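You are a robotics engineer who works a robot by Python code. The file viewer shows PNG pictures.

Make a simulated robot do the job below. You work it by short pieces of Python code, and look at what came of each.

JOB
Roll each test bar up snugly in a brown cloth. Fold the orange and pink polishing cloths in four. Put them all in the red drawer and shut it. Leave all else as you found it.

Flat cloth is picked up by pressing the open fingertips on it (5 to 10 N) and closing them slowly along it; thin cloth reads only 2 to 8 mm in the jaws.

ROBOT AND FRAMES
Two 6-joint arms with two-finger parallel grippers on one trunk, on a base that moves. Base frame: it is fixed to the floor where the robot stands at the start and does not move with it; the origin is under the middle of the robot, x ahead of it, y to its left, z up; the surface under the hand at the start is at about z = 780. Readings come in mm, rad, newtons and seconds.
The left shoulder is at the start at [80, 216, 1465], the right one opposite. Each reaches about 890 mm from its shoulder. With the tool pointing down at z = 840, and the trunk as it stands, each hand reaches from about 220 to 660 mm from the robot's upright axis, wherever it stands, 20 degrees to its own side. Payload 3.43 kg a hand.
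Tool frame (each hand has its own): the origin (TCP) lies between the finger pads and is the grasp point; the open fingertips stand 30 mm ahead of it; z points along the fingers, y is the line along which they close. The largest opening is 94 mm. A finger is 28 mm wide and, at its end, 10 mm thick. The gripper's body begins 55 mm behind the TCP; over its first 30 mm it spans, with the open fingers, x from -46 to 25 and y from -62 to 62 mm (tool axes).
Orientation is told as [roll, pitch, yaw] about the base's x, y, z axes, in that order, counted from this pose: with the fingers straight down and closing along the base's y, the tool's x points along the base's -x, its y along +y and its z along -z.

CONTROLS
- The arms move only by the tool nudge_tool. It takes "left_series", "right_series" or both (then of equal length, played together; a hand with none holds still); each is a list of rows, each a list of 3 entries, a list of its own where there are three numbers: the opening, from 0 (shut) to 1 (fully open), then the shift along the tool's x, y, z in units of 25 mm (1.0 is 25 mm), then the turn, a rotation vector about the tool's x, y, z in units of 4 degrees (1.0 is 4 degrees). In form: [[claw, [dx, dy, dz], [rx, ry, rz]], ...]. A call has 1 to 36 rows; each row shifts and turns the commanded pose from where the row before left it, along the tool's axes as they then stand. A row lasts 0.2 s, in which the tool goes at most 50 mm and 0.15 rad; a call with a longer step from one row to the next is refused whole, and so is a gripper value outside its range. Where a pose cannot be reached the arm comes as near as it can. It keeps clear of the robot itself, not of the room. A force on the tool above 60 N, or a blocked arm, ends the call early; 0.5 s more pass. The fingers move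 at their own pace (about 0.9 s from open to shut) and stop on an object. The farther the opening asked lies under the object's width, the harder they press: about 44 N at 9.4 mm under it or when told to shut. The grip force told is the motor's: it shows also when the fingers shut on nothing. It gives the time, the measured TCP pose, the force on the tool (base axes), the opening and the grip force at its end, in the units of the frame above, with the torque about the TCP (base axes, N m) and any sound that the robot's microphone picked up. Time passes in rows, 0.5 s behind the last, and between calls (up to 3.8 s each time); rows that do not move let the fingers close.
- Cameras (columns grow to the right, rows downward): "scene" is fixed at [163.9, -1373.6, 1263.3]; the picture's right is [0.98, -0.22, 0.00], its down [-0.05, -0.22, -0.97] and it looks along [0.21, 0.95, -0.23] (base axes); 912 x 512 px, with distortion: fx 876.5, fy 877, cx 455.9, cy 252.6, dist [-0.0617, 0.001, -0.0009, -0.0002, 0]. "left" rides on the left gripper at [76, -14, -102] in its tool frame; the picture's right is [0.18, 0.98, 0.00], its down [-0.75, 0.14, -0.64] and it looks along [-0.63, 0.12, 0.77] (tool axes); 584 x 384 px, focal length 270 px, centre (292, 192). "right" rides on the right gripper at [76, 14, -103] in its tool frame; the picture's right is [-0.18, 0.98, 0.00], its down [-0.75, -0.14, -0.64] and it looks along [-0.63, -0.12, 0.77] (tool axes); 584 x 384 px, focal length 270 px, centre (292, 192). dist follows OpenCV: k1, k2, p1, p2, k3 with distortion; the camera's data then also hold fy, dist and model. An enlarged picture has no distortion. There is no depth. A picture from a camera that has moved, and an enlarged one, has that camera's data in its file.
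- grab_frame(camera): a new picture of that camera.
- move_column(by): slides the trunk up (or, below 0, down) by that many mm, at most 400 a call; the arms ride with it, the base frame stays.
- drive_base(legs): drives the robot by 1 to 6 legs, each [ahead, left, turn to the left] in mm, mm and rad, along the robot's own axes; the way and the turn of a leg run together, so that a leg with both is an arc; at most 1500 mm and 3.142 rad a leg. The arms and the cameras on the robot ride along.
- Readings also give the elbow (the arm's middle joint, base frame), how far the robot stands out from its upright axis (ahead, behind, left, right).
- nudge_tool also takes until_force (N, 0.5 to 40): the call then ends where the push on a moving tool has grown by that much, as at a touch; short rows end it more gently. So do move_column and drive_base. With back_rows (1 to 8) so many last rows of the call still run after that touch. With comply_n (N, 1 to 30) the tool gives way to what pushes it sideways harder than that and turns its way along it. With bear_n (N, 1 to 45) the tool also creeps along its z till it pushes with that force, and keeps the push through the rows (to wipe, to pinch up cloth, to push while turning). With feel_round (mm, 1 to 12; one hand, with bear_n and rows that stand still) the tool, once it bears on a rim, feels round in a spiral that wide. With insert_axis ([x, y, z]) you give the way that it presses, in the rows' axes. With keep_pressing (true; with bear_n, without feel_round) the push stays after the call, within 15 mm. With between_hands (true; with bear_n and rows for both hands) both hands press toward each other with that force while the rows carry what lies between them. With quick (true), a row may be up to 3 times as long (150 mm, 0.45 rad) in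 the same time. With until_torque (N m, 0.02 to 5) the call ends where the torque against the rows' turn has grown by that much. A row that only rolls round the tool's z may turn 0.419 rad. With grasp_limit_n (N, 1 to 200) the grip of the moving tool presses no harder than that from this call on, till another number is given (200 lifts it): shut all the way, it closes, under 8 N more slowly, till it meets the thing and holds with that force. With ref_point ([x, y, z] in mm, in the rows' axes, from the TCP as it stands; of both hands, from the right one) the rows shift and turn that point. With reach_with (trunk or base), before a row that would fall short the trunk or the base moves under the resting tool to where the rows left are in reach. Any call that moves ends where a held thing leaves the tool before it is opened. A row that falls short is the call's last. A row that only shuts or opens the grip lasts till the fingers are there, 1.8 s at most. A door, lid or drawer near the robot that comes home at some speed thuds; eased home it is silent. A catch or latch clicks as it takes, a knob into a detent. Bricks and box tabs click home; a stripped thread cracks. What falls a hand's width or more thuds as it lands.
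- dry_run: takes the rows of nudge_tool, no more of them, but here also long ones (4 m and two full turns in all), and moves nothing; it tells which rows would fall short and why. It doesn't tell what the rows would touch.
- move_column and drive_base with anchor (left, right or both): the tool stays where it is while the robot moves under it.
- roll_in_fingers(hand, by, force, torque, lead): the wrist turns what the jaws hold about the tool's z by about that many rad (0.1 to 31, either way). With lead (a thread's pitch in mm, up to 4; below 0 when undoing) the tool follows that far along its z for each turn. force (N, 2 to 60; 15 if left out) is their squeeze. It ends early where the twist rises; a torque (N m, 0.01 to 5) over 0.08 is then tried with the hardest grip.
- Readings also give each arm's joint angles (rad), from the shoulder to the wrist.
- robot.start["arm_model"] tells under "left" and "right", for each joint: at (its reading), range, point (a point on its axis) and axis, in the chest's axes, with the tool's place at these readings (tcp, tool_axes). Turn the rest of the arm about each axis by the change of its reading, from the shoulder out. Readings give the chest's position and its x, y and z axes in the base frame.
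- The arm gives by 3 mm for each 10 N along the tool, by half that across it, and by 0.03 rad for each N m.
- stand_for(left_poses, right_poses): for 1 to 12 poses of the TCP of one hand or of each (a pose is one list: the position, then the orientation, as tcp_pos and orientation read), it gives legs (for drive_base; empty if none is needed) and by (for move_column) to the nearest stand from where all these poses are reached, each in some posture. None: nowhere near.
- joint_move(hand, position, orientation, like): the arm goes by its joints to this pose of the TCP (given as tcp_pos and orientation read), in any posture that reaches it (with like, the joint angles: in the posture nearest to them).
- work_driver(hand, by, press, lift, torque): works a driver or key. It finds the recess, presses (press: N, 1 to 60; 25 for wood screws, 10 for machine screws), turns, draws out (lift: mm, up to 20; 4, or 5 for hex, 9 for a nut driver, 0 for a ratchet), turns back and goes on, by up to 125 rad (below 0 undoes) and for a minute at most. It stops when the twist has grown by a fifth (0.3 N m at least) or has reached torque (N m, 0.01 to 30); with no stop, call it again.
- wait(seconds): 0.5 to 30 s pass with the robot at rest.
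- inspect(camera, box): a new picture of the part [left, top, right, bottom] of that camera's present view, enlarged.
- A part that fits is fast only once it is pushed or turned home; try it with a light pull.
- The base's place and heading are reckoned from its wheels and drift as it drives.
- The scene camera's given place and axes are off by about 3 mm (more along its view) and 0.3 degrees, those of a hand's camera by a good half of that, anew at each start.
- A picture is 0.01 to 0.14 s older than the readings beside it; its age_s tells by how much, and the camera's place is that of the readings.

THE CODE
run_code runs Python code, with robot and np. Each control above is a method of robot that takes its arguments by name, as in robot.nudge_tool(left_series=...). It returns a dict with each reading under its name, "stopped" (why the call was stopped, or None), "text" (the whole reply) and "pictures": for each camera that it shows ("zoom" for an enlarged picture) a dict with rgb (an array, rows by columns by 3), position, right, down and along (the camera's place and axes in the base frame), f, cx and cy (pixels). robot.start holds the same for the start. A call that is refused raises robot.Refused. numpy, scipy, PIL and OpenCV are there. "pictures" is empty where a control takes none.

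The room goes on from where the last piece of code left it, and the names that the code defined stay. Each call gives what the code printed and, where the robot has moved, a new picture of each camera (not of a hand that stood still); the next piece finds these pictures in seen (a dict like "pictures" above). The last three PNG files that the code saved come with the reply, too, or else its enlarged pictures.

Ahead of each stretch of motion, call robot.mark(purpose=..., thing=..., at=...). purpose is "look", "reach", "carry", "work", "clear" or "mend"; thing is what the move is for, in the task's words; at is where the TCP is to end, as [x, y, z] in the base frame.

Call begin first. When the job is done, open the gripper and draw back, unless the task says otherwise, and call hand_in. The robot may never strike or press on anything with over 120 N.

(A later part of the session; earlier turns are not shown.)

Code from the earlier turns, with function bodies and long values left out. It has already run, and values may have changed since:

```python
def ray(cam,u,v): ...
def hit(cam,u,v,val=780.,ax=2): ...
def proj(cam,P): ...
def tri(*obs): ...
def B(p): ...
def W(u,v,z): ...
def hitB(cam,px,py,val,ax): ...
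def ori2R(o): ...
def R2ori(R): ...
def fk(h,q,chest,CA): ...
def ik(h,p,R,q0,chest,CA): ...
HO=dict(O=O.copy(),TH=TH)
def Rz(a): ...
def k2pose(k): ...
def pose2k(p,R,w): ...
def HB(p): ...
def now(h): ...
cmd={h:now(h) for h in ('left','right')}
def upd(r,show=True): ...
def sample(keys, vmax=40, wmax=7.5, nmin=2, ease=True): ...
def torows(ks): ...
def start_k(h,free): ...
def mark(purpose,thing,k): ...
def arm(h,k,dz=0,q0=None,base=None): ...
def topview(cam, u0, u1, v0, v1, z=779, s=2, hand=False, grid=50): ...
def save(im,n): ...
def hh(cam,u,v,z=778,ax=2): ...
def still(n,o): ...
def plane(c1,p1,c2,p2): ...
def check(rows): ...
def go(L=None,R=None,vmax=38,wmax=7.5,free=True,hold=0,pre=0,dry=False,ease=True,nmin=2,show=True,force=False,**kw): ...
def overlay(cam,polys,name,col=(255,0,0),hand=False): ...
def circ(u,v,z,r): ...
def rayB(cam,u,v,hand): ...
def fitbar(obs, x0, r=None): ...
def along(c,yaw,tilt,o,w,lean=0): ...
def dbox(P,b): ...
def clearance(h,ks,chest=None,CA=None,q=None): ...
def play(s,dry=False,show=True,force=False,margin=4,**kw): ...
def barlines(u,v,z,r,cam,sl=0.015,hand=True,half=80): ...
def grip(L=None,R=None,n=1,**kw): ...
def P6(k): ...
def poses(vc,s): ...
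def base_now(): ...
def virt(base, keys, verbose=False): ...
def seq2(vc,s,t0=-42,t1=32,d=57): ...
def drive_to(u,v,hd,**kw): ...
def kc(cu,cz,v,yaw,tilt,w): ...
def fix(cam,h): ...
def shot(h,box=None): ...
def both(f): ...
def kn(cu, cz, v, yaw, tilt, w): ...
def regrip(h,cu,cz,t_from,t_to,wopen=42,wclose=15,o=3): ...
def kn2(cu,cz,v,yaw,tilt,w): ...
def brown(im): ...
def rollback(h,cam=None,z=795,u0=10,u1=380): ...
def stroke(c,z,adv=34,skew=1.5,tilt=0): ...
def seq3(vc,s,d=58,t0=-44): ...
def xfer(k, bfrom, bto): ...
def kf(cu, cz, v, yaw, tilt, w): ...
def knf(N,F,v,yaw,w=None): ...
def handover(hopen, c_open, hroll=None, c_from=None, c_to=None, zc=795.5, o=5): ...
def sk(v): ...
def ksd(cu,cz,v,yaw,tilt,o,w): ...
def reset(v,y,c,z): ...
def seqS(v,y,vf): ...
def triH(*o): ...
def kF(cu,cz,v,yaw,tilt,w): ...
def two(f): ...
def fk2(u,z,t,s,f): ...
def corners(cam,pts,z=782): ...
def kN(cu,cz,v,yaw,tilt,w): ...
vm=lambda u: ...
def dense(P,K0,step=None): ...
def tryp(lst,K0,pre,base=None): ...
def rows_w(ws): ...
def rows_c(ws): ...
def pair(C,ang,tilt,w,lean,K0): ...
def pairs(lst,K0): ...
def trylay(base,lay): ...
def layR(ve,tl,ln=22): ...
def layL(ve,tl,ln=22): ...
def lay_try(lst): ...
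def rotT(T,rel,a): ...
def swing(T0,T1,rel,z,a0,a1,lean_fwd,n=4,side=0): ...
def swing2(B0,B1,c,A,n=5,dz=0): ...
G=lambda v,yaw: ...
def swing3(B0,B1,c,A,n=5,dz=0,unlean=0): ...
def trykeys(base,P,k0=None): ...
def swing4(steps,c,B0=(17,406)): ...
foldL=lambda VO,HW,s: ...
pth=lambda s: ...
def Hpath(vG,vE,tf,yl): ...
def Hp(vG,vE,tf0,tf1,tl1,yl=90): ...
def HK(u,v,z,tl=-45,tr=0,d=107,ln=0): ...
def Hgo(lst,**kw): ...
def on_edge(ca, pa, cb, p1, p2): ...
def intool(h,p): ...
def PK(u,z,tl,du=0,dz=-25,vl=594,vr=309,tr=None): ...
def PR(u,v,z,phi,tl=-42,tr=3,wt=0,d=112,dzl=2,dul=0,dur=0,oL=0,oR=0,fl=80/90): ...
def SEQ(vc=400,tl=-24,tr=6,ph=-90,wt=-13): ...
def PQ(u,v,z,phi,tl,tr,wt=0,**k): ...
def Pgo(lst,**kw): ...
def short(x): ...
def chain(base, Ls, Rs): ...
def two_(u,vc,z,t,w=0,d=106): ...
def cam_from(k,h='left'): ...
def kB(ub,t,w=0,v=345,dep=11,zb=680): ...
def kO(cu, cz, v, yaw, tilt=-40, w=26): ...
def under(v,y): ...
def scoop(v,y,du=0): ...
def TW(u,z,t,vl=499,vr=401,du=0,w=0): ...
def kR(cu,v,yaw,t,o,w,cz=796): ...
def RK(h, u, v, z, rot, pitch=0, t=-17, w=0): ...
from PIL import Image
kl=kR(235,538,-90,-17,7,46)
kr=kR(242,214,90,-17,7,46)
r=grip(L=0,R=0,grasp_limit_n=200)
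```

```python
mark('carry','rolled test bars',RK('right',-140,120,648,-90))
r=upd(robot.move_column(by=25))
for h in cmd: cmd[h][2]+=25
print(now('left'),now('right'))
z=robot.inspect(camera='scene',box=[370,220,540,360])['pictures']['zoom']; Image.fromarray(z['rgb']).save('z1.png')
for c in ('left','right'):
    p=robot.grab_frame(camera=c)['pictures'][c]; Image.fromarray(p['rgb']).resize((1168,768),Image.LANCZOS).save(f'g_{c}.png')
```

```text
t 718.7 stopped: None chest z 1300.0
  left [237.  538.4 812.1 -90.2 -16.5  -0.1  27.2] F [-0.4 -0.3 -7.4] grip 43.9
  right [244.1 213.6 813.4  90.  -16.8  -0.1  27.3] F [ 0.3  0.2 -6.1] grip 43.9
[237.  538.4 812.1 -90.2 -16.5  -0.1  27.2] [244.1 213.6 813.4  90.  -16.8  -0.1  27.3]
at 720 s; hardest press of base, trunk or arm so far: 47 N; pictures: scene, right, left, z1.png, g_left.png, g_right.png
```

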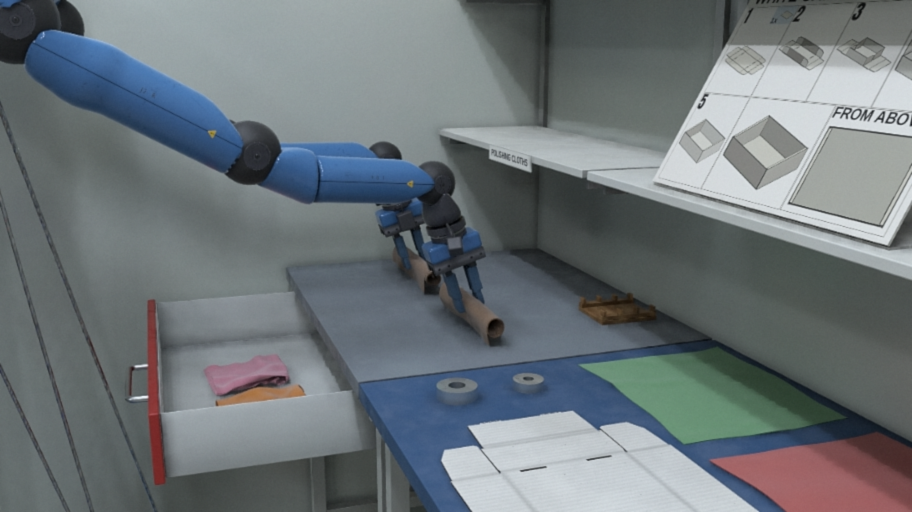

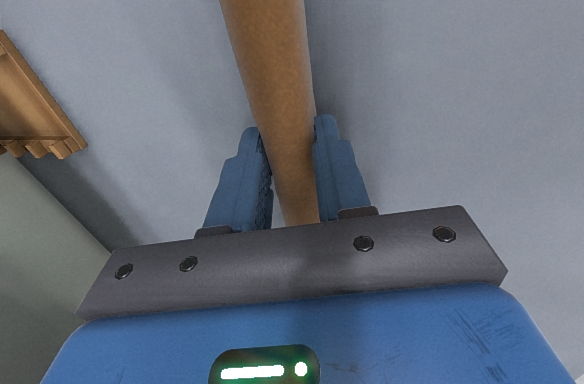

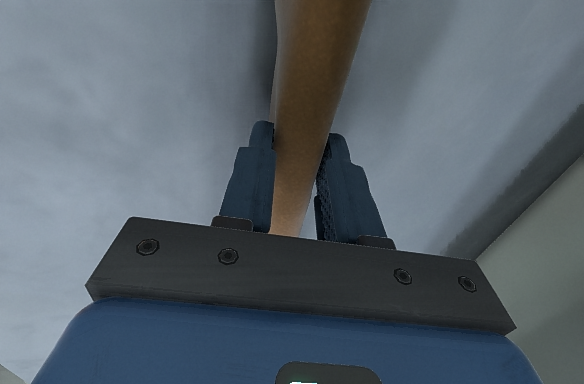

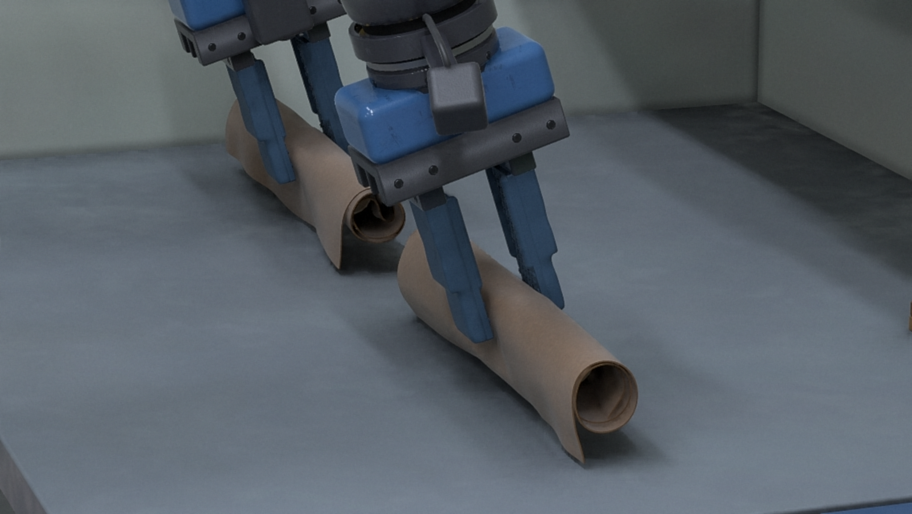

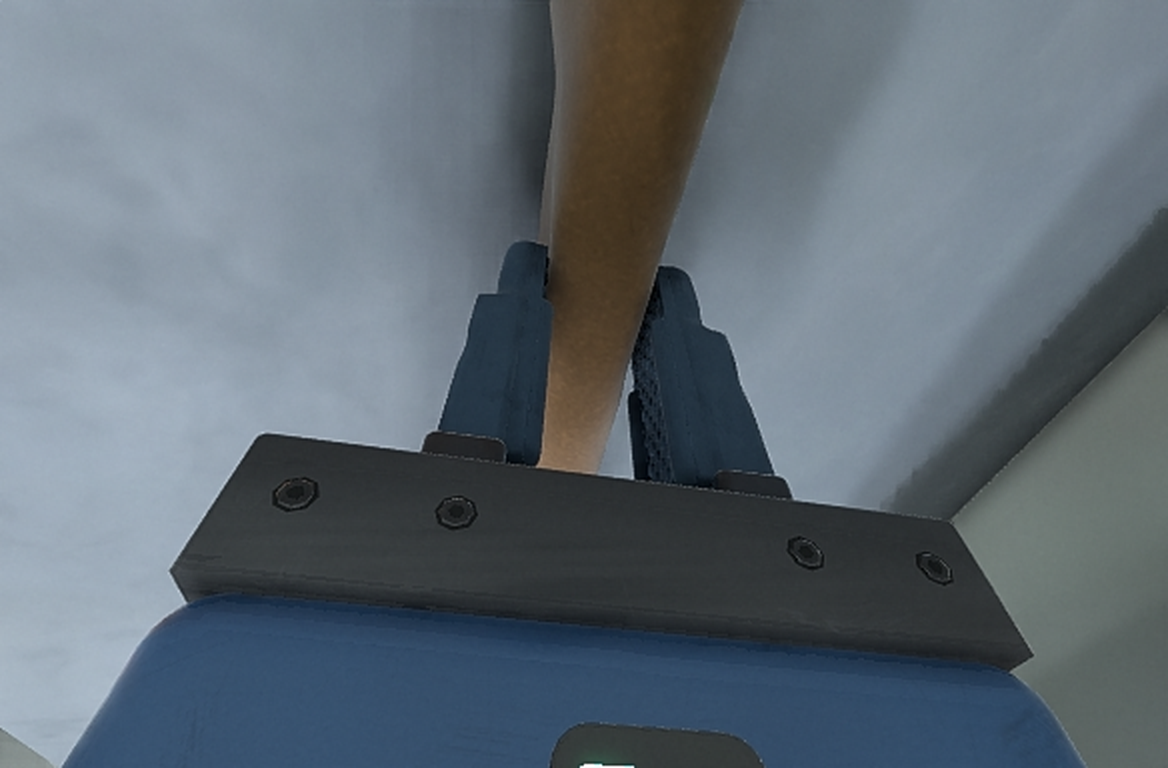

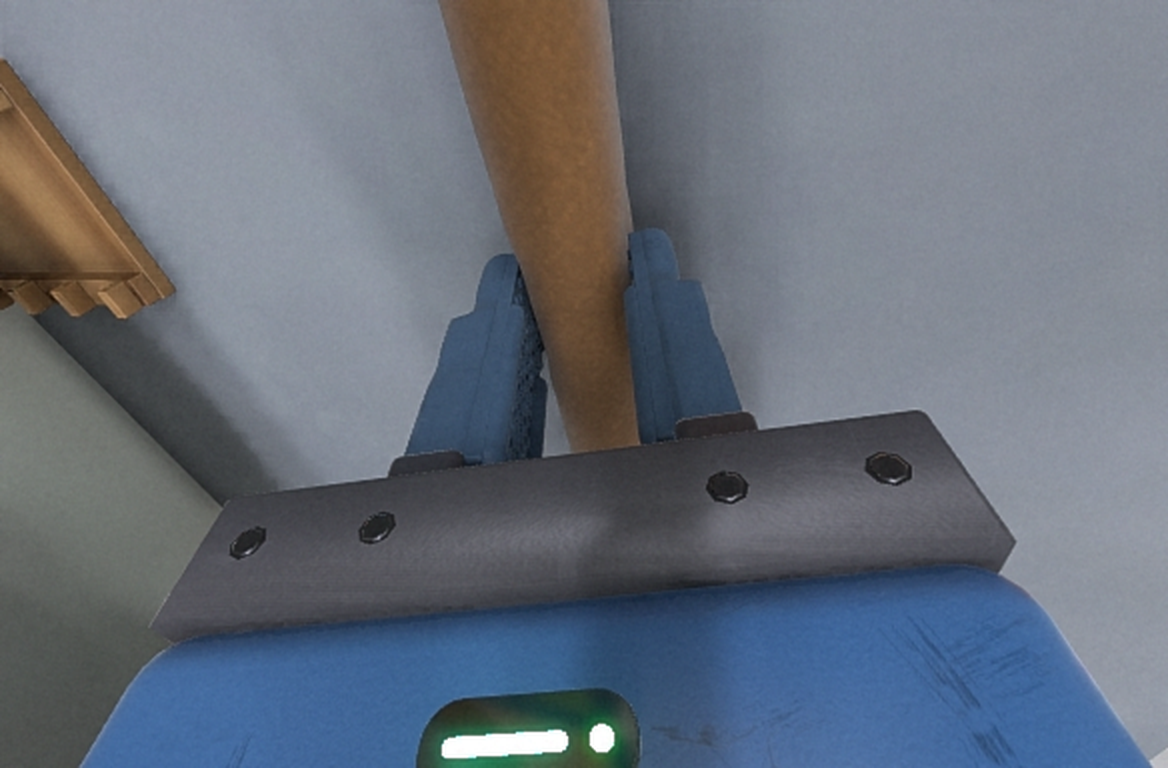

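```python
print(now('left'),now('right'),cmd)
```

```text
[237.  538.4 812.1 -90.2 -16.5  -0.1  27.2] [244.1 213.6 813.4  90.  -16.8  -0.1  27.3] {'left': array([237. , 538. , 814.3, -90. , -17. ,   0. ,   0. ]), 'right': array([244. , 214. , 814.3,  90. , -17. ,   0. ,   0. ])}
at 720 s; hardest press of base, trunk or arm so far: 47 N; pictures: none, as the robot has not moved
```

```python
for zc in (1300,1320,1340):
    dz=zc-1300
    k0=[now('left')+np.array([-51,0,dz,0,0,0,0]),now('right')+np.array([-51,0,dz,0,0,0,0])]
    P={'L':[RK('left',60,570,850,30),RK('left',-70,600,835,70),RK('left',-148,612,805,90),RK('left',-148,625,720,90),RK('left',-140,625,668,90),RK('left',-140,605,648,90)],
       'R':[RK('right',60,180,850,-30),RK('right',-70,145,835,-70),RK('right',-148,128,805,-90),RK('right',-148,115,720,-90),RK('right',-140,112,668,-90),RK('right',-140,130,648,-90)]}
    print(zc,trykeys((-571,331.5,zc,0),P,k0))
print(np.round(P['L'],1)); print(np.round(P['R'],1))
```

```text
1300 (20, ['right : row 14 (row 14: joint 5 at its end (1 is at the shoulder); short by 17.0 mm and 0.07 rad; another post'])
1320 (20, ['every row is in reach'])
1340 (20, ['every row is in reach'])
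[[  60.   570.   850.   -58.9  -14.7    8.7    0. ]
 [ -70.   600.   835.   -19.2   -5.7   16.     0. ]
 [-148.   612.   805.     0.     0.    17.     0. ]
 [-148.   625.   720.     0.     0.    17.     0. ]
 [-140.   625.   668.     0.     0.    17.     0. ]
 [-140.   605.   648.     0.     0.    17.     0. ]]
[[  60.   180.   850.    58.9  -14.7   -8.7    0. ]
 [ -70.   145.   835.    19.2   -5.7  -16.     0. ]
 [-148.   128.   805.     0.     0.   -17.     0. ]
 [-148.   115.   720.     0.     0.   -17.     0. ]
 [-140.   112.   668.     0.     0.   -17.     0. ]
 [-140.   130.   648.     0.     0.   -17.     0. ]]
at 720 s; hardest press of base, trunk or arm so far: 47 N; pictures: scene
```

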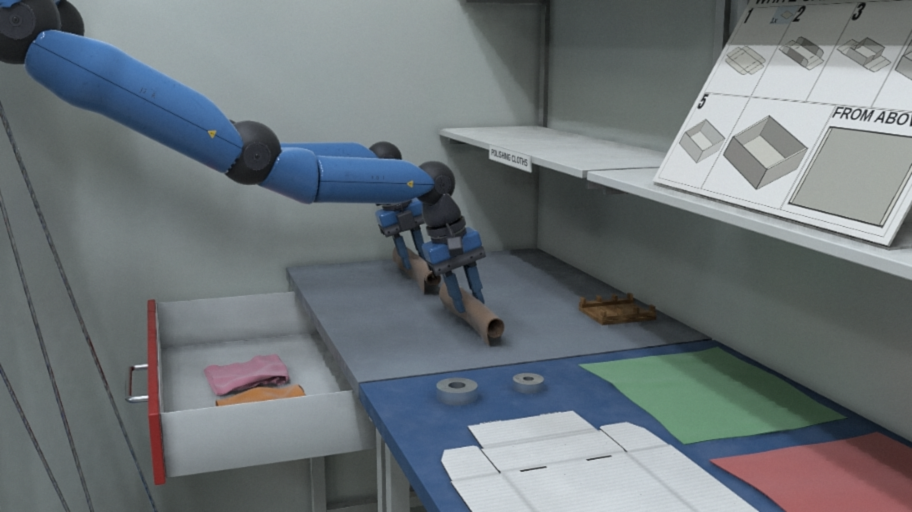

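```python
r=upd(robot.move_column(by=28))
r=drive_to(-571,331.5,0)
print(now('left'),now('right'))
z=robot.inspect(camera='scene',box=[330,200,520,350])['pictures']['zoom']; Image.fromarray(z['rgb']).save('z1.png')
PL=[RK('left',60,570,850,30),RK('left',-70,600,835,70),RK('left',-148,615,805,90)]
PR=[RK('right',60,180,850,-30),RK('right',-70,145,835,-70),RK('right',-148,125,805,-90)]
s=go(L=PL,R=PR,vmax=30,wmax=6,dry=True)
```

```text
t 720.6 stopped: None chest z 1328.5
  left [238.  539.  840.1 -90.2 -16.5  -0.1  27.2] F [ 0.6  1.3 -6.4] grip 44.1
  right [244.7 213.9 840.8  90.  -16.7  -0.1  27.3] F [-0.3 -0.5 -5. ] grip 44.1
leg [-54.3  -0.4] -7.713273067699866e-06
t 723.1 stopped: None chest z 1328.5
  left [183.7 539.5 840.5 -90.1 -16.5  -0.   27.2] F [-0.8  1.8 -6.7] grip 44.1
  right [191.  215.  841.1  90.1 -16.8  -0.1  27.3] F [-0.8 -0.6 -6.1] grip 44.0
base [-570.6  331.9 1328.5    0.1]
[183.7 539.5 840.5 -90.1 -16.5  -0.   27.2] [191.  215.  841.1  90.1 -16.8  -0.1  27.3]
left clearance [(93.6, ('body', 'wallL'), 16), (97.2, ('cam', 'wallL'), 0), (125.7, ('body', 'bench'), 0)] ikerr 0.0 q_end [-0.01, -0.02, 0.0, 1.91, -0.31, -1.88, -0.09]
right clearance [(125.7, ('body', 'bench'), 0), (154.4, ('wrist', 'bench'), 0), (161.7, ('body', 'sideR'), 16)] ikerr 0.0 q_end [-0.22, 0.0, 0.0, 1.88, -0.31, -1.94, 0.12]
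rows 17 reach ok
at 723 s; hardest press of base, trunk or arm so far: 47 N; pictures: scene, right, left, z1.png
```

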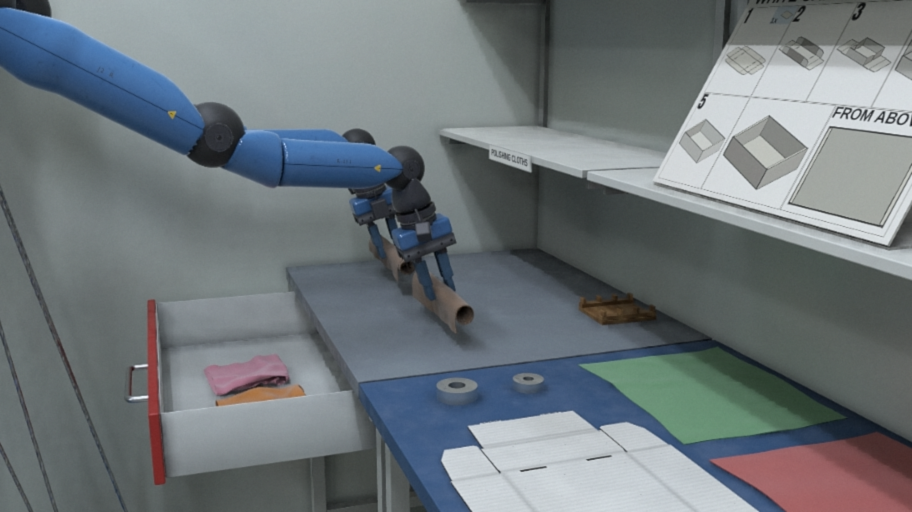

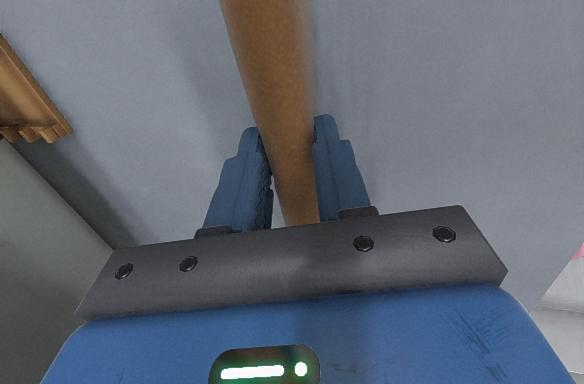

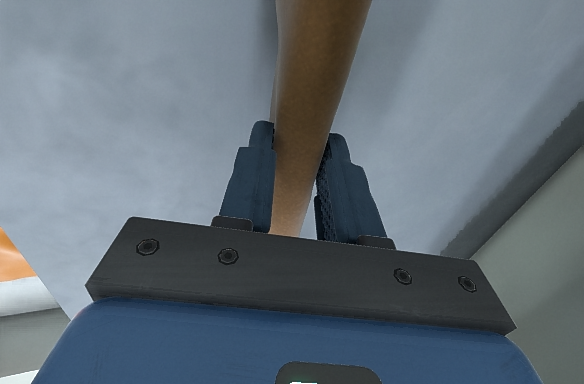

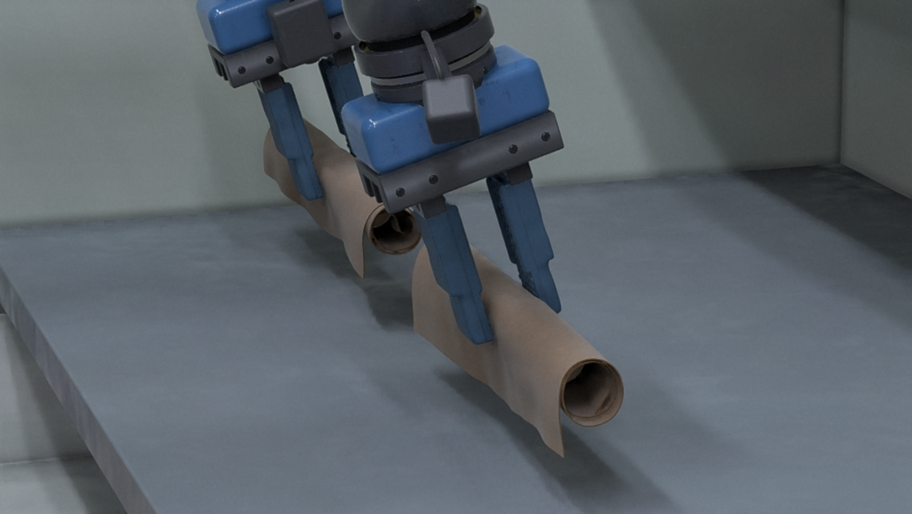

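```python
PL=[RK('left',60,570,848,30),RK('left',-70,600,835,70),RK('left',-148,622,808,90)]
PR=[RK('right',60,180,848,-30),RK('right',-70,145,835,-70),RK('right',-148,120,808,-90)]
r=go(L=PL,R=PR,vmax=28,wmax=6)
z=robot.inspect(camera='scene',box=[120,230,400,430])['pictures']['zoom']; Image.fromarray(z['rgb']).save('z1.png')
for c in ('left','right'):
    p=robot.grab_frame(camera=c)['pictures'][c]; Image.fromarray(p['rgb']).resize((1168,768),Image.LANCZOS).save(f'g_{c}.png')
```

```text
t 727.0 stopped: None chest z 1328.5
  left [-149.7  621.8  808.8    0.    -0.1   16.9   27.2] F [-0.   0.8 -6.8] grip 43.4
  right [-149.7  119.3  808.7   -0.    -0.4  -17.    27.2] F [ 1.3 -0.3 -5.8] grip 44.1
at 727 s; hardest press of base, trunk or arm so far: 47 N; pictures: scene, right, left, z1.png, g_left.png, g_right.png
```

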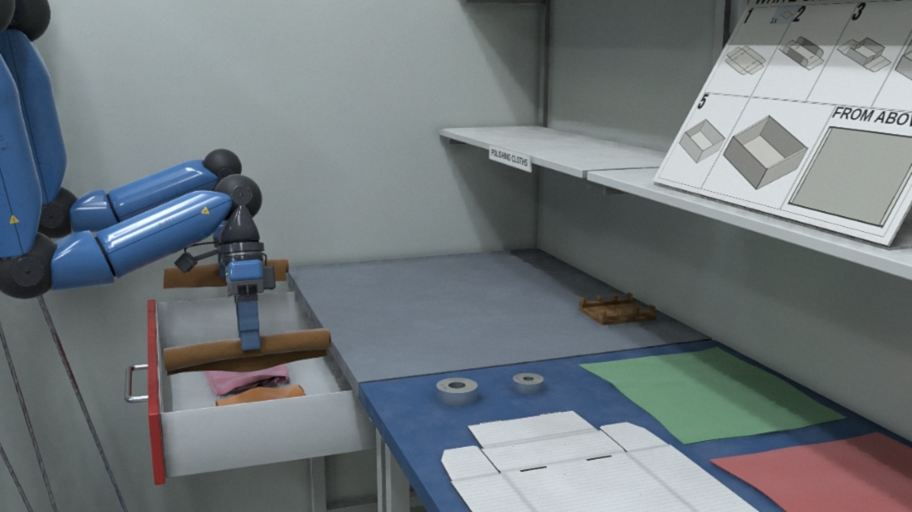

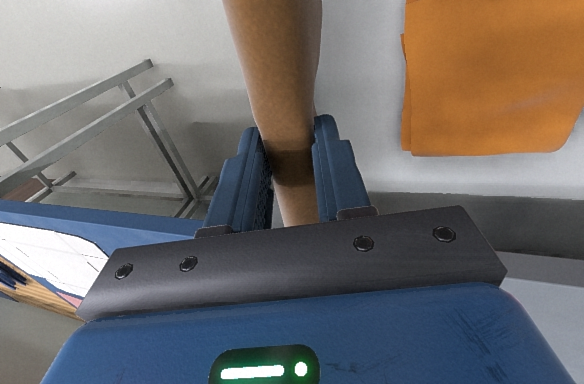

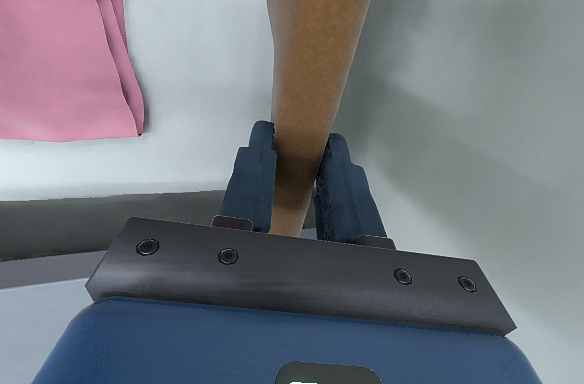

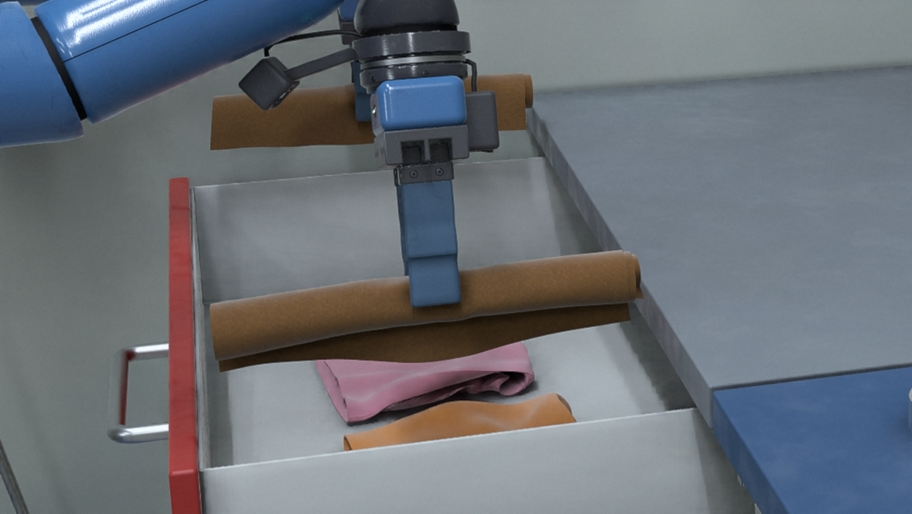

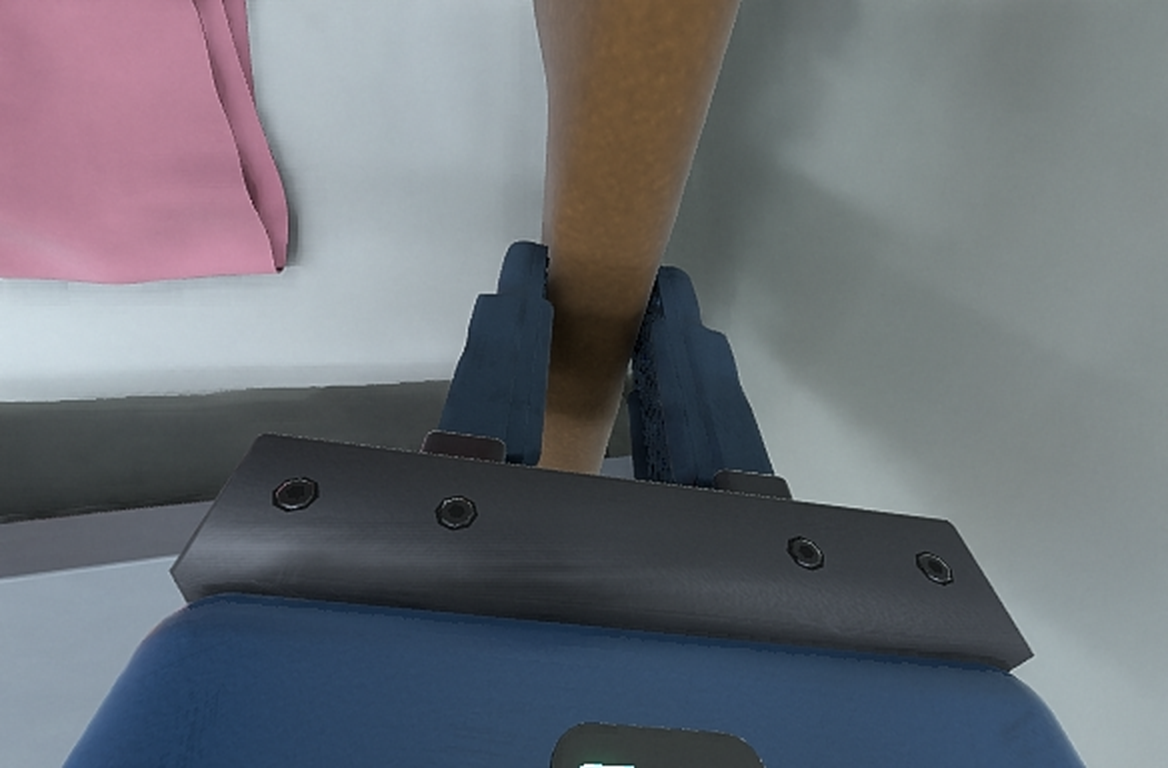

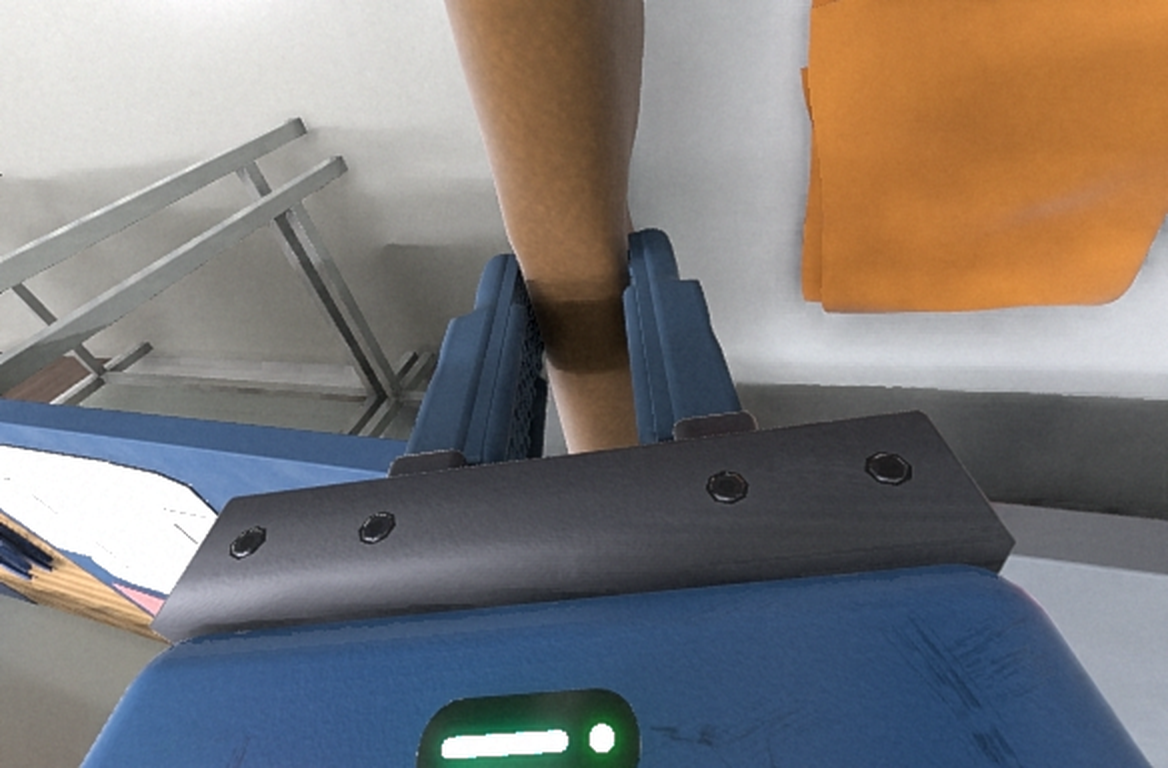

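```python
def onv(p,px,py,v):
    d=np.array(p['along'])+np.array(p['right'])*(px-p['cx'])/p['f']+np.array(p['down'])*(py-p['cy'])/p['f']
    Rb=Rz(HO['TH']); o=Rb.T@(np.array(p['position'])-HO['O']); d=Rb.T@d
    return np.round(o+d*(v-o[1])/d[1],1)
for n,px,py,v in [('R near top',211,305,122),('R near bot',218,358,122),('R far top',636,254,122),('R far bot',641,298,122),('R tail near',221,371,138),('R tail mid',420,362,135),('R tail far',629,320,138),('R finger',435,305,104),
                  ('L near top',214,96,620),('L near tail',210,149,604),('L far top',531,75,620),('L far bot',532,107,620),('L far tail',524,130,604)]:
    print(n,onv(z,px,py,v))
```

```text
R near top [-273.5  122.   819.6]
R near bot [-271.9  122.   786.2]
R far top [-20.6 122.  824.4]
R far bot [-18.4 122.  795.2]
R tail near [-271.1  138.   772. ]
R tail mid [-154.6  135.   764.5]
R tail far [-23.7 138.  775.7]
R finger [-146.2  104.   811.2]
L near top [-265.9  620.   826.3]
L near tail [-271.9  604.   787.3]
L far top [-15.2 620.  824. ]
L far bot [-15.6 620.  796.5]
L far tail [-25.1 604.  781.6]
at 727 s; hardest press of base, trunk or arm so far: 47 N; pictures: none, as the robot has not moved
```

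```python
PL=[RK('left',-149,630,750,90),RK('left',-145,634,690,90),RK('left',-143,621,673,90),RK('left',-142,608,660,90),RK('left',-141,599,649,90)]
PR=[RK('right',-148,113,750,-90),RK('right',-145,107,690,-90),RK('right',-143,120,673,-90),RK('right',-142,131,660,-90),RK('right',-141,138,649,-90)]
s=go(L=PL,R=PR,vmax=[22,22,11,9,7],wmax=6,dry=True)
r=go(L=PL,R=PR,vmax=[22,22,11,9,7],wmax=6)
z=robot.inspect(camera='scene',box=[120,260,400,460])['pictures']['zoom']; Image.fromarray(z['rgb']).save('z1.png')
for c in ('left','right'):
    p=robot.grab_frame(camera=c)['pictures'][c]; Image.fromarray(p['rgb']).resize((1168,768),Image.LANCZOS).save(f'g_{c}.png')
```

```text
left clearance [(29.9, ('body', 'sideL'), 8), (50.0, ('cam', 'panel'), 12), (64.9, ('wrist', 'sideL'), 6)] ikerr 0.0 q_end [-0.05, 0.03, 0.0, 1.36, -0.3, -1.41, 0.1]
right clearance [(27.2, ('body', 'sideR'), 9), (50.0, ('cam', 'panel'), 12), (63.6, ('wrist', 'sideR'), 6)] ikerr 0.0 q_end [-0.25, 0.06, 0.0, 1.33, -0.29, -1.47, 0.29]
rows 13 reach ok
t 730.1 stopped: None chest z 1328.6
  left [-140.   599.5  649.4   -0.1   -0.1   17.    27.2] F [-1.9  2.  -2.2] grip 44.1
  right [-141.1  138.5  649.6   -0.     0.3  -16.9   27.2] F [-0.7 -0.6 -1.5] grip 44.3
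at 730 s; hardest press of base, trunk or arm so far: 47 N; pictures: scene, right, left, z1.png, g_left.png, g_right.png
```

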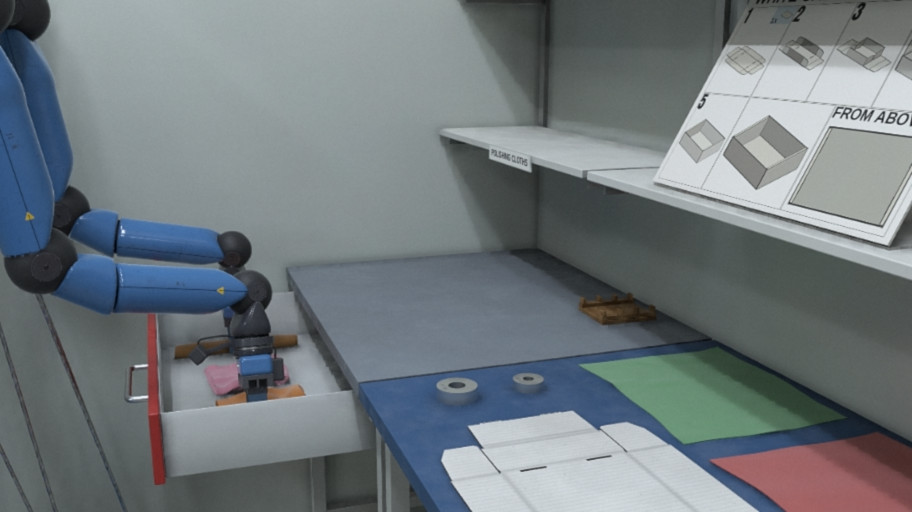

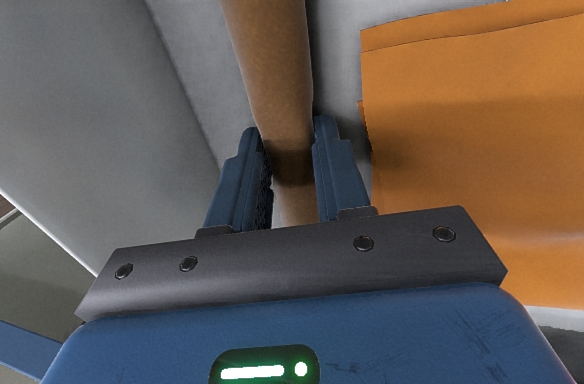

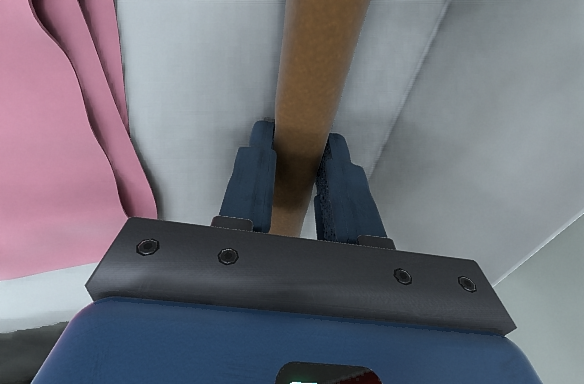

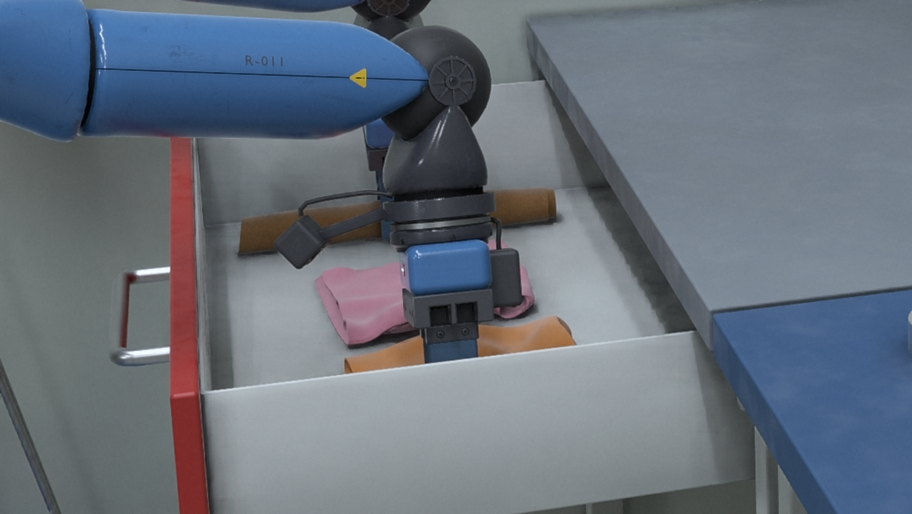

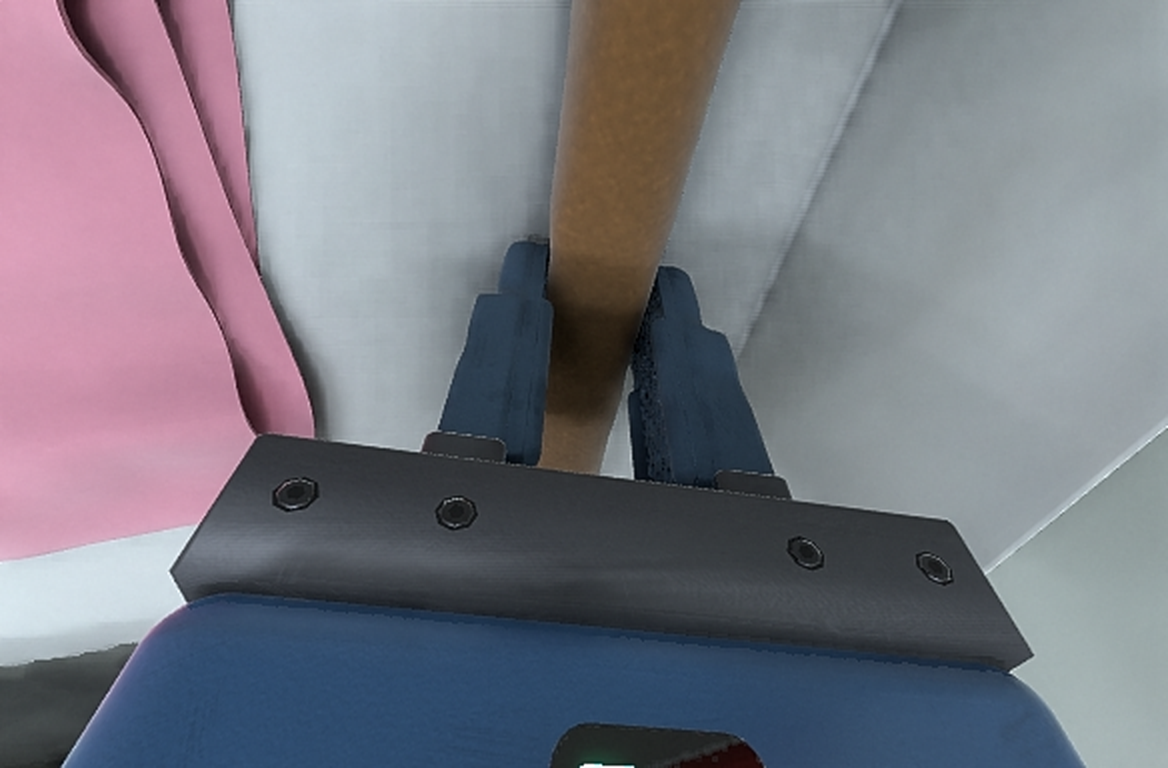

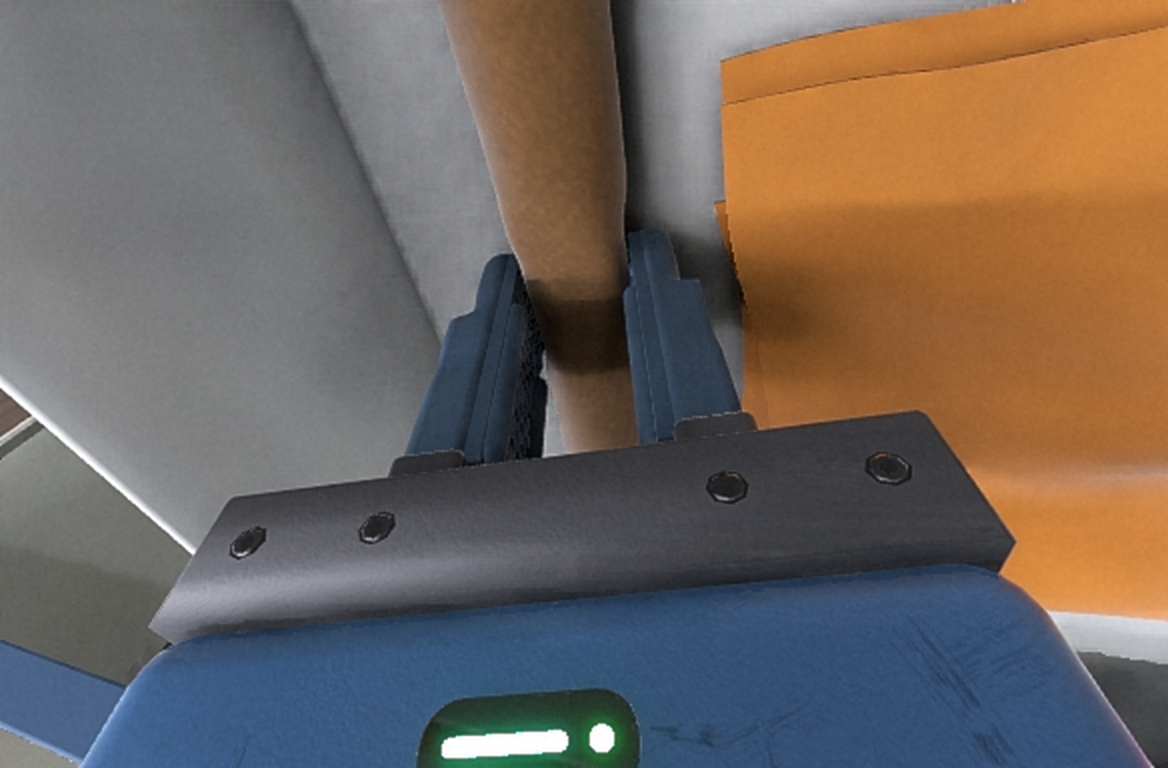

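```python
mark('clear','rolled test bars',RK('right',-141,150,760,-90))
r=grip(L=40,R=40)
z=robot.inspect(camera='scene',box=[160,315,320,405])['pictures']['zoom']; Image.fromarray(z['rgb']).save('z1.png')
for c in ('left','right'):
    p=robot.grab_frame(camera=c)['pictures'][c]; Image.fromarray(p['rgb']).resize((1168,768),Image.LANCZOS).save(f'g_{c}.png')
```

```text
t 730.9 stopped: None chest z 1328.6
  left [-140.7  599.7  649.1   -0.1   -0.1   17.1   40.2] F [-2.4  0.5  0.7] grip 0.0
  right [-141.5  138.4  648.7   -0.     0.3  -16.9   40.2] F [-0.3 -0.6  1.3] grip 0.0
  > left_mean force: [-2.29, 0.77, -0.19]
  > right_mean force: [-0.27, -0.38, 0.49]
at 731 s; hardest press of base, trunk or arm so far: 47 N; pictures: scene, right, left, z1.png, g_left.png, g_right.png
```

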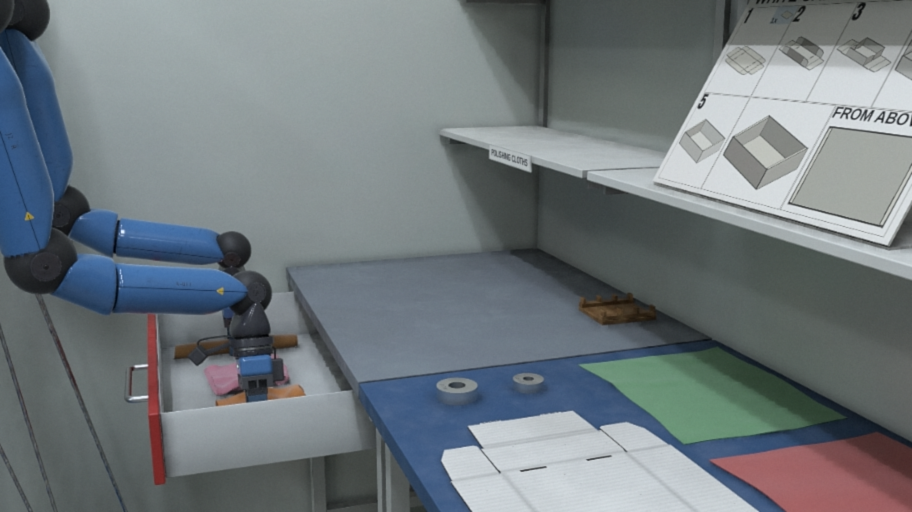

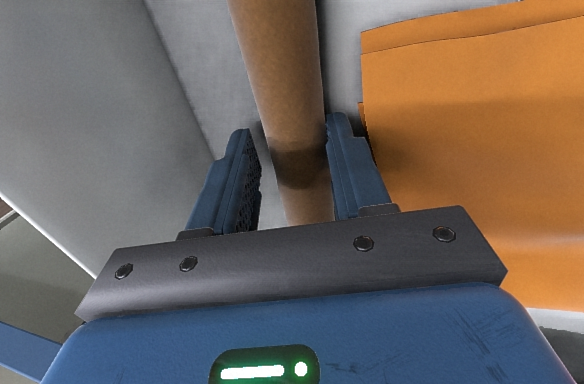

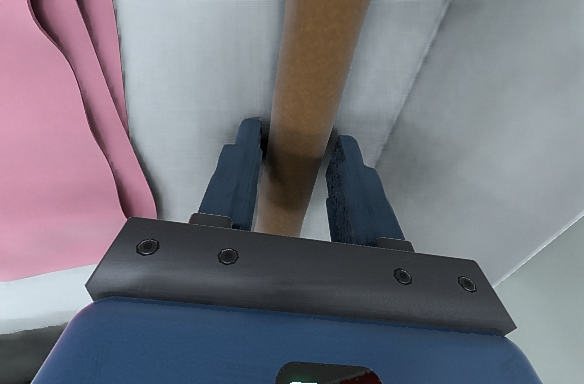

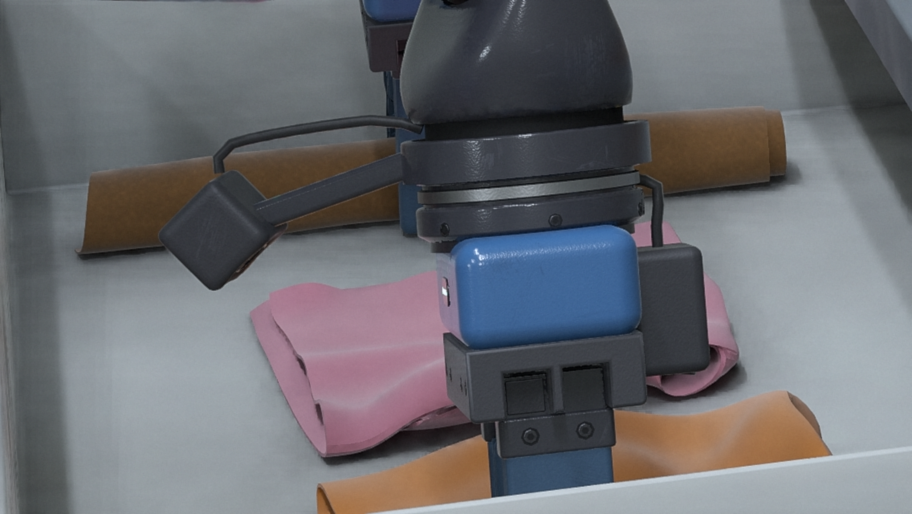

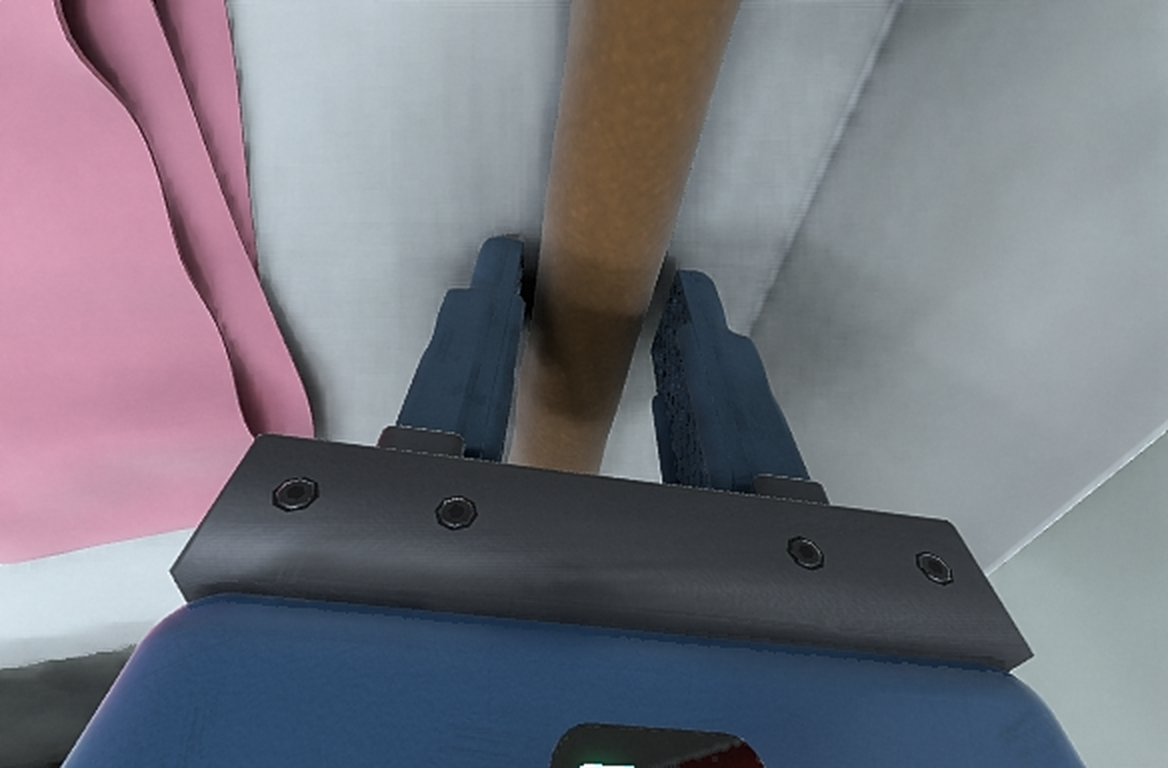

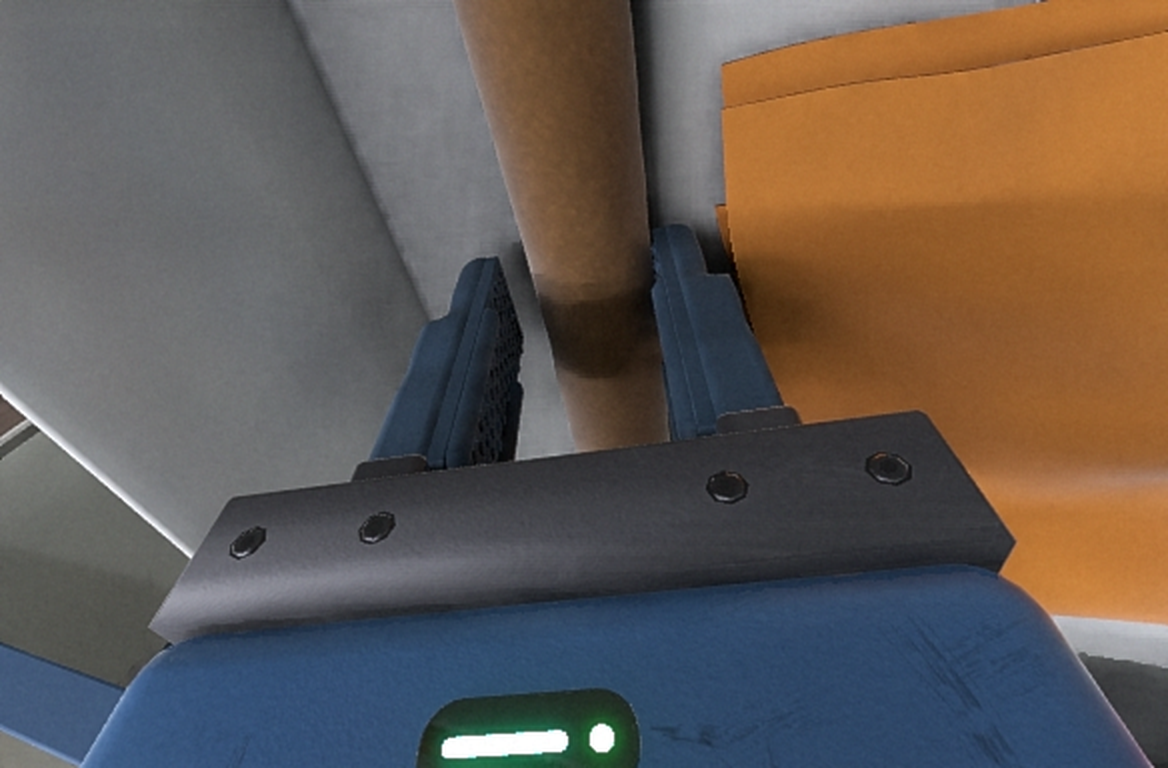

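```python
z=robot.inspect(camera='scene',box=[168,330,248,375])['pictures']['zoom']; Image.fromarray(z['rgb']).save('z1.png')
z2=robot.inspect(camera='right',box=[210,0,390,230])['pictures']['zoom']; Image.fromarray(z2['rgb']).save('z2.png')
z3=robot.inspect(camera='left',box=[210,0,390,240])['pictures']['zoom']; Image.fromarray(z3['rgb']).save('z3.png')
```

```text
at 731 s; hardest press of base, trunk or arm so far: 47 N; pictures: z1.png, z2.png, z3.png
```

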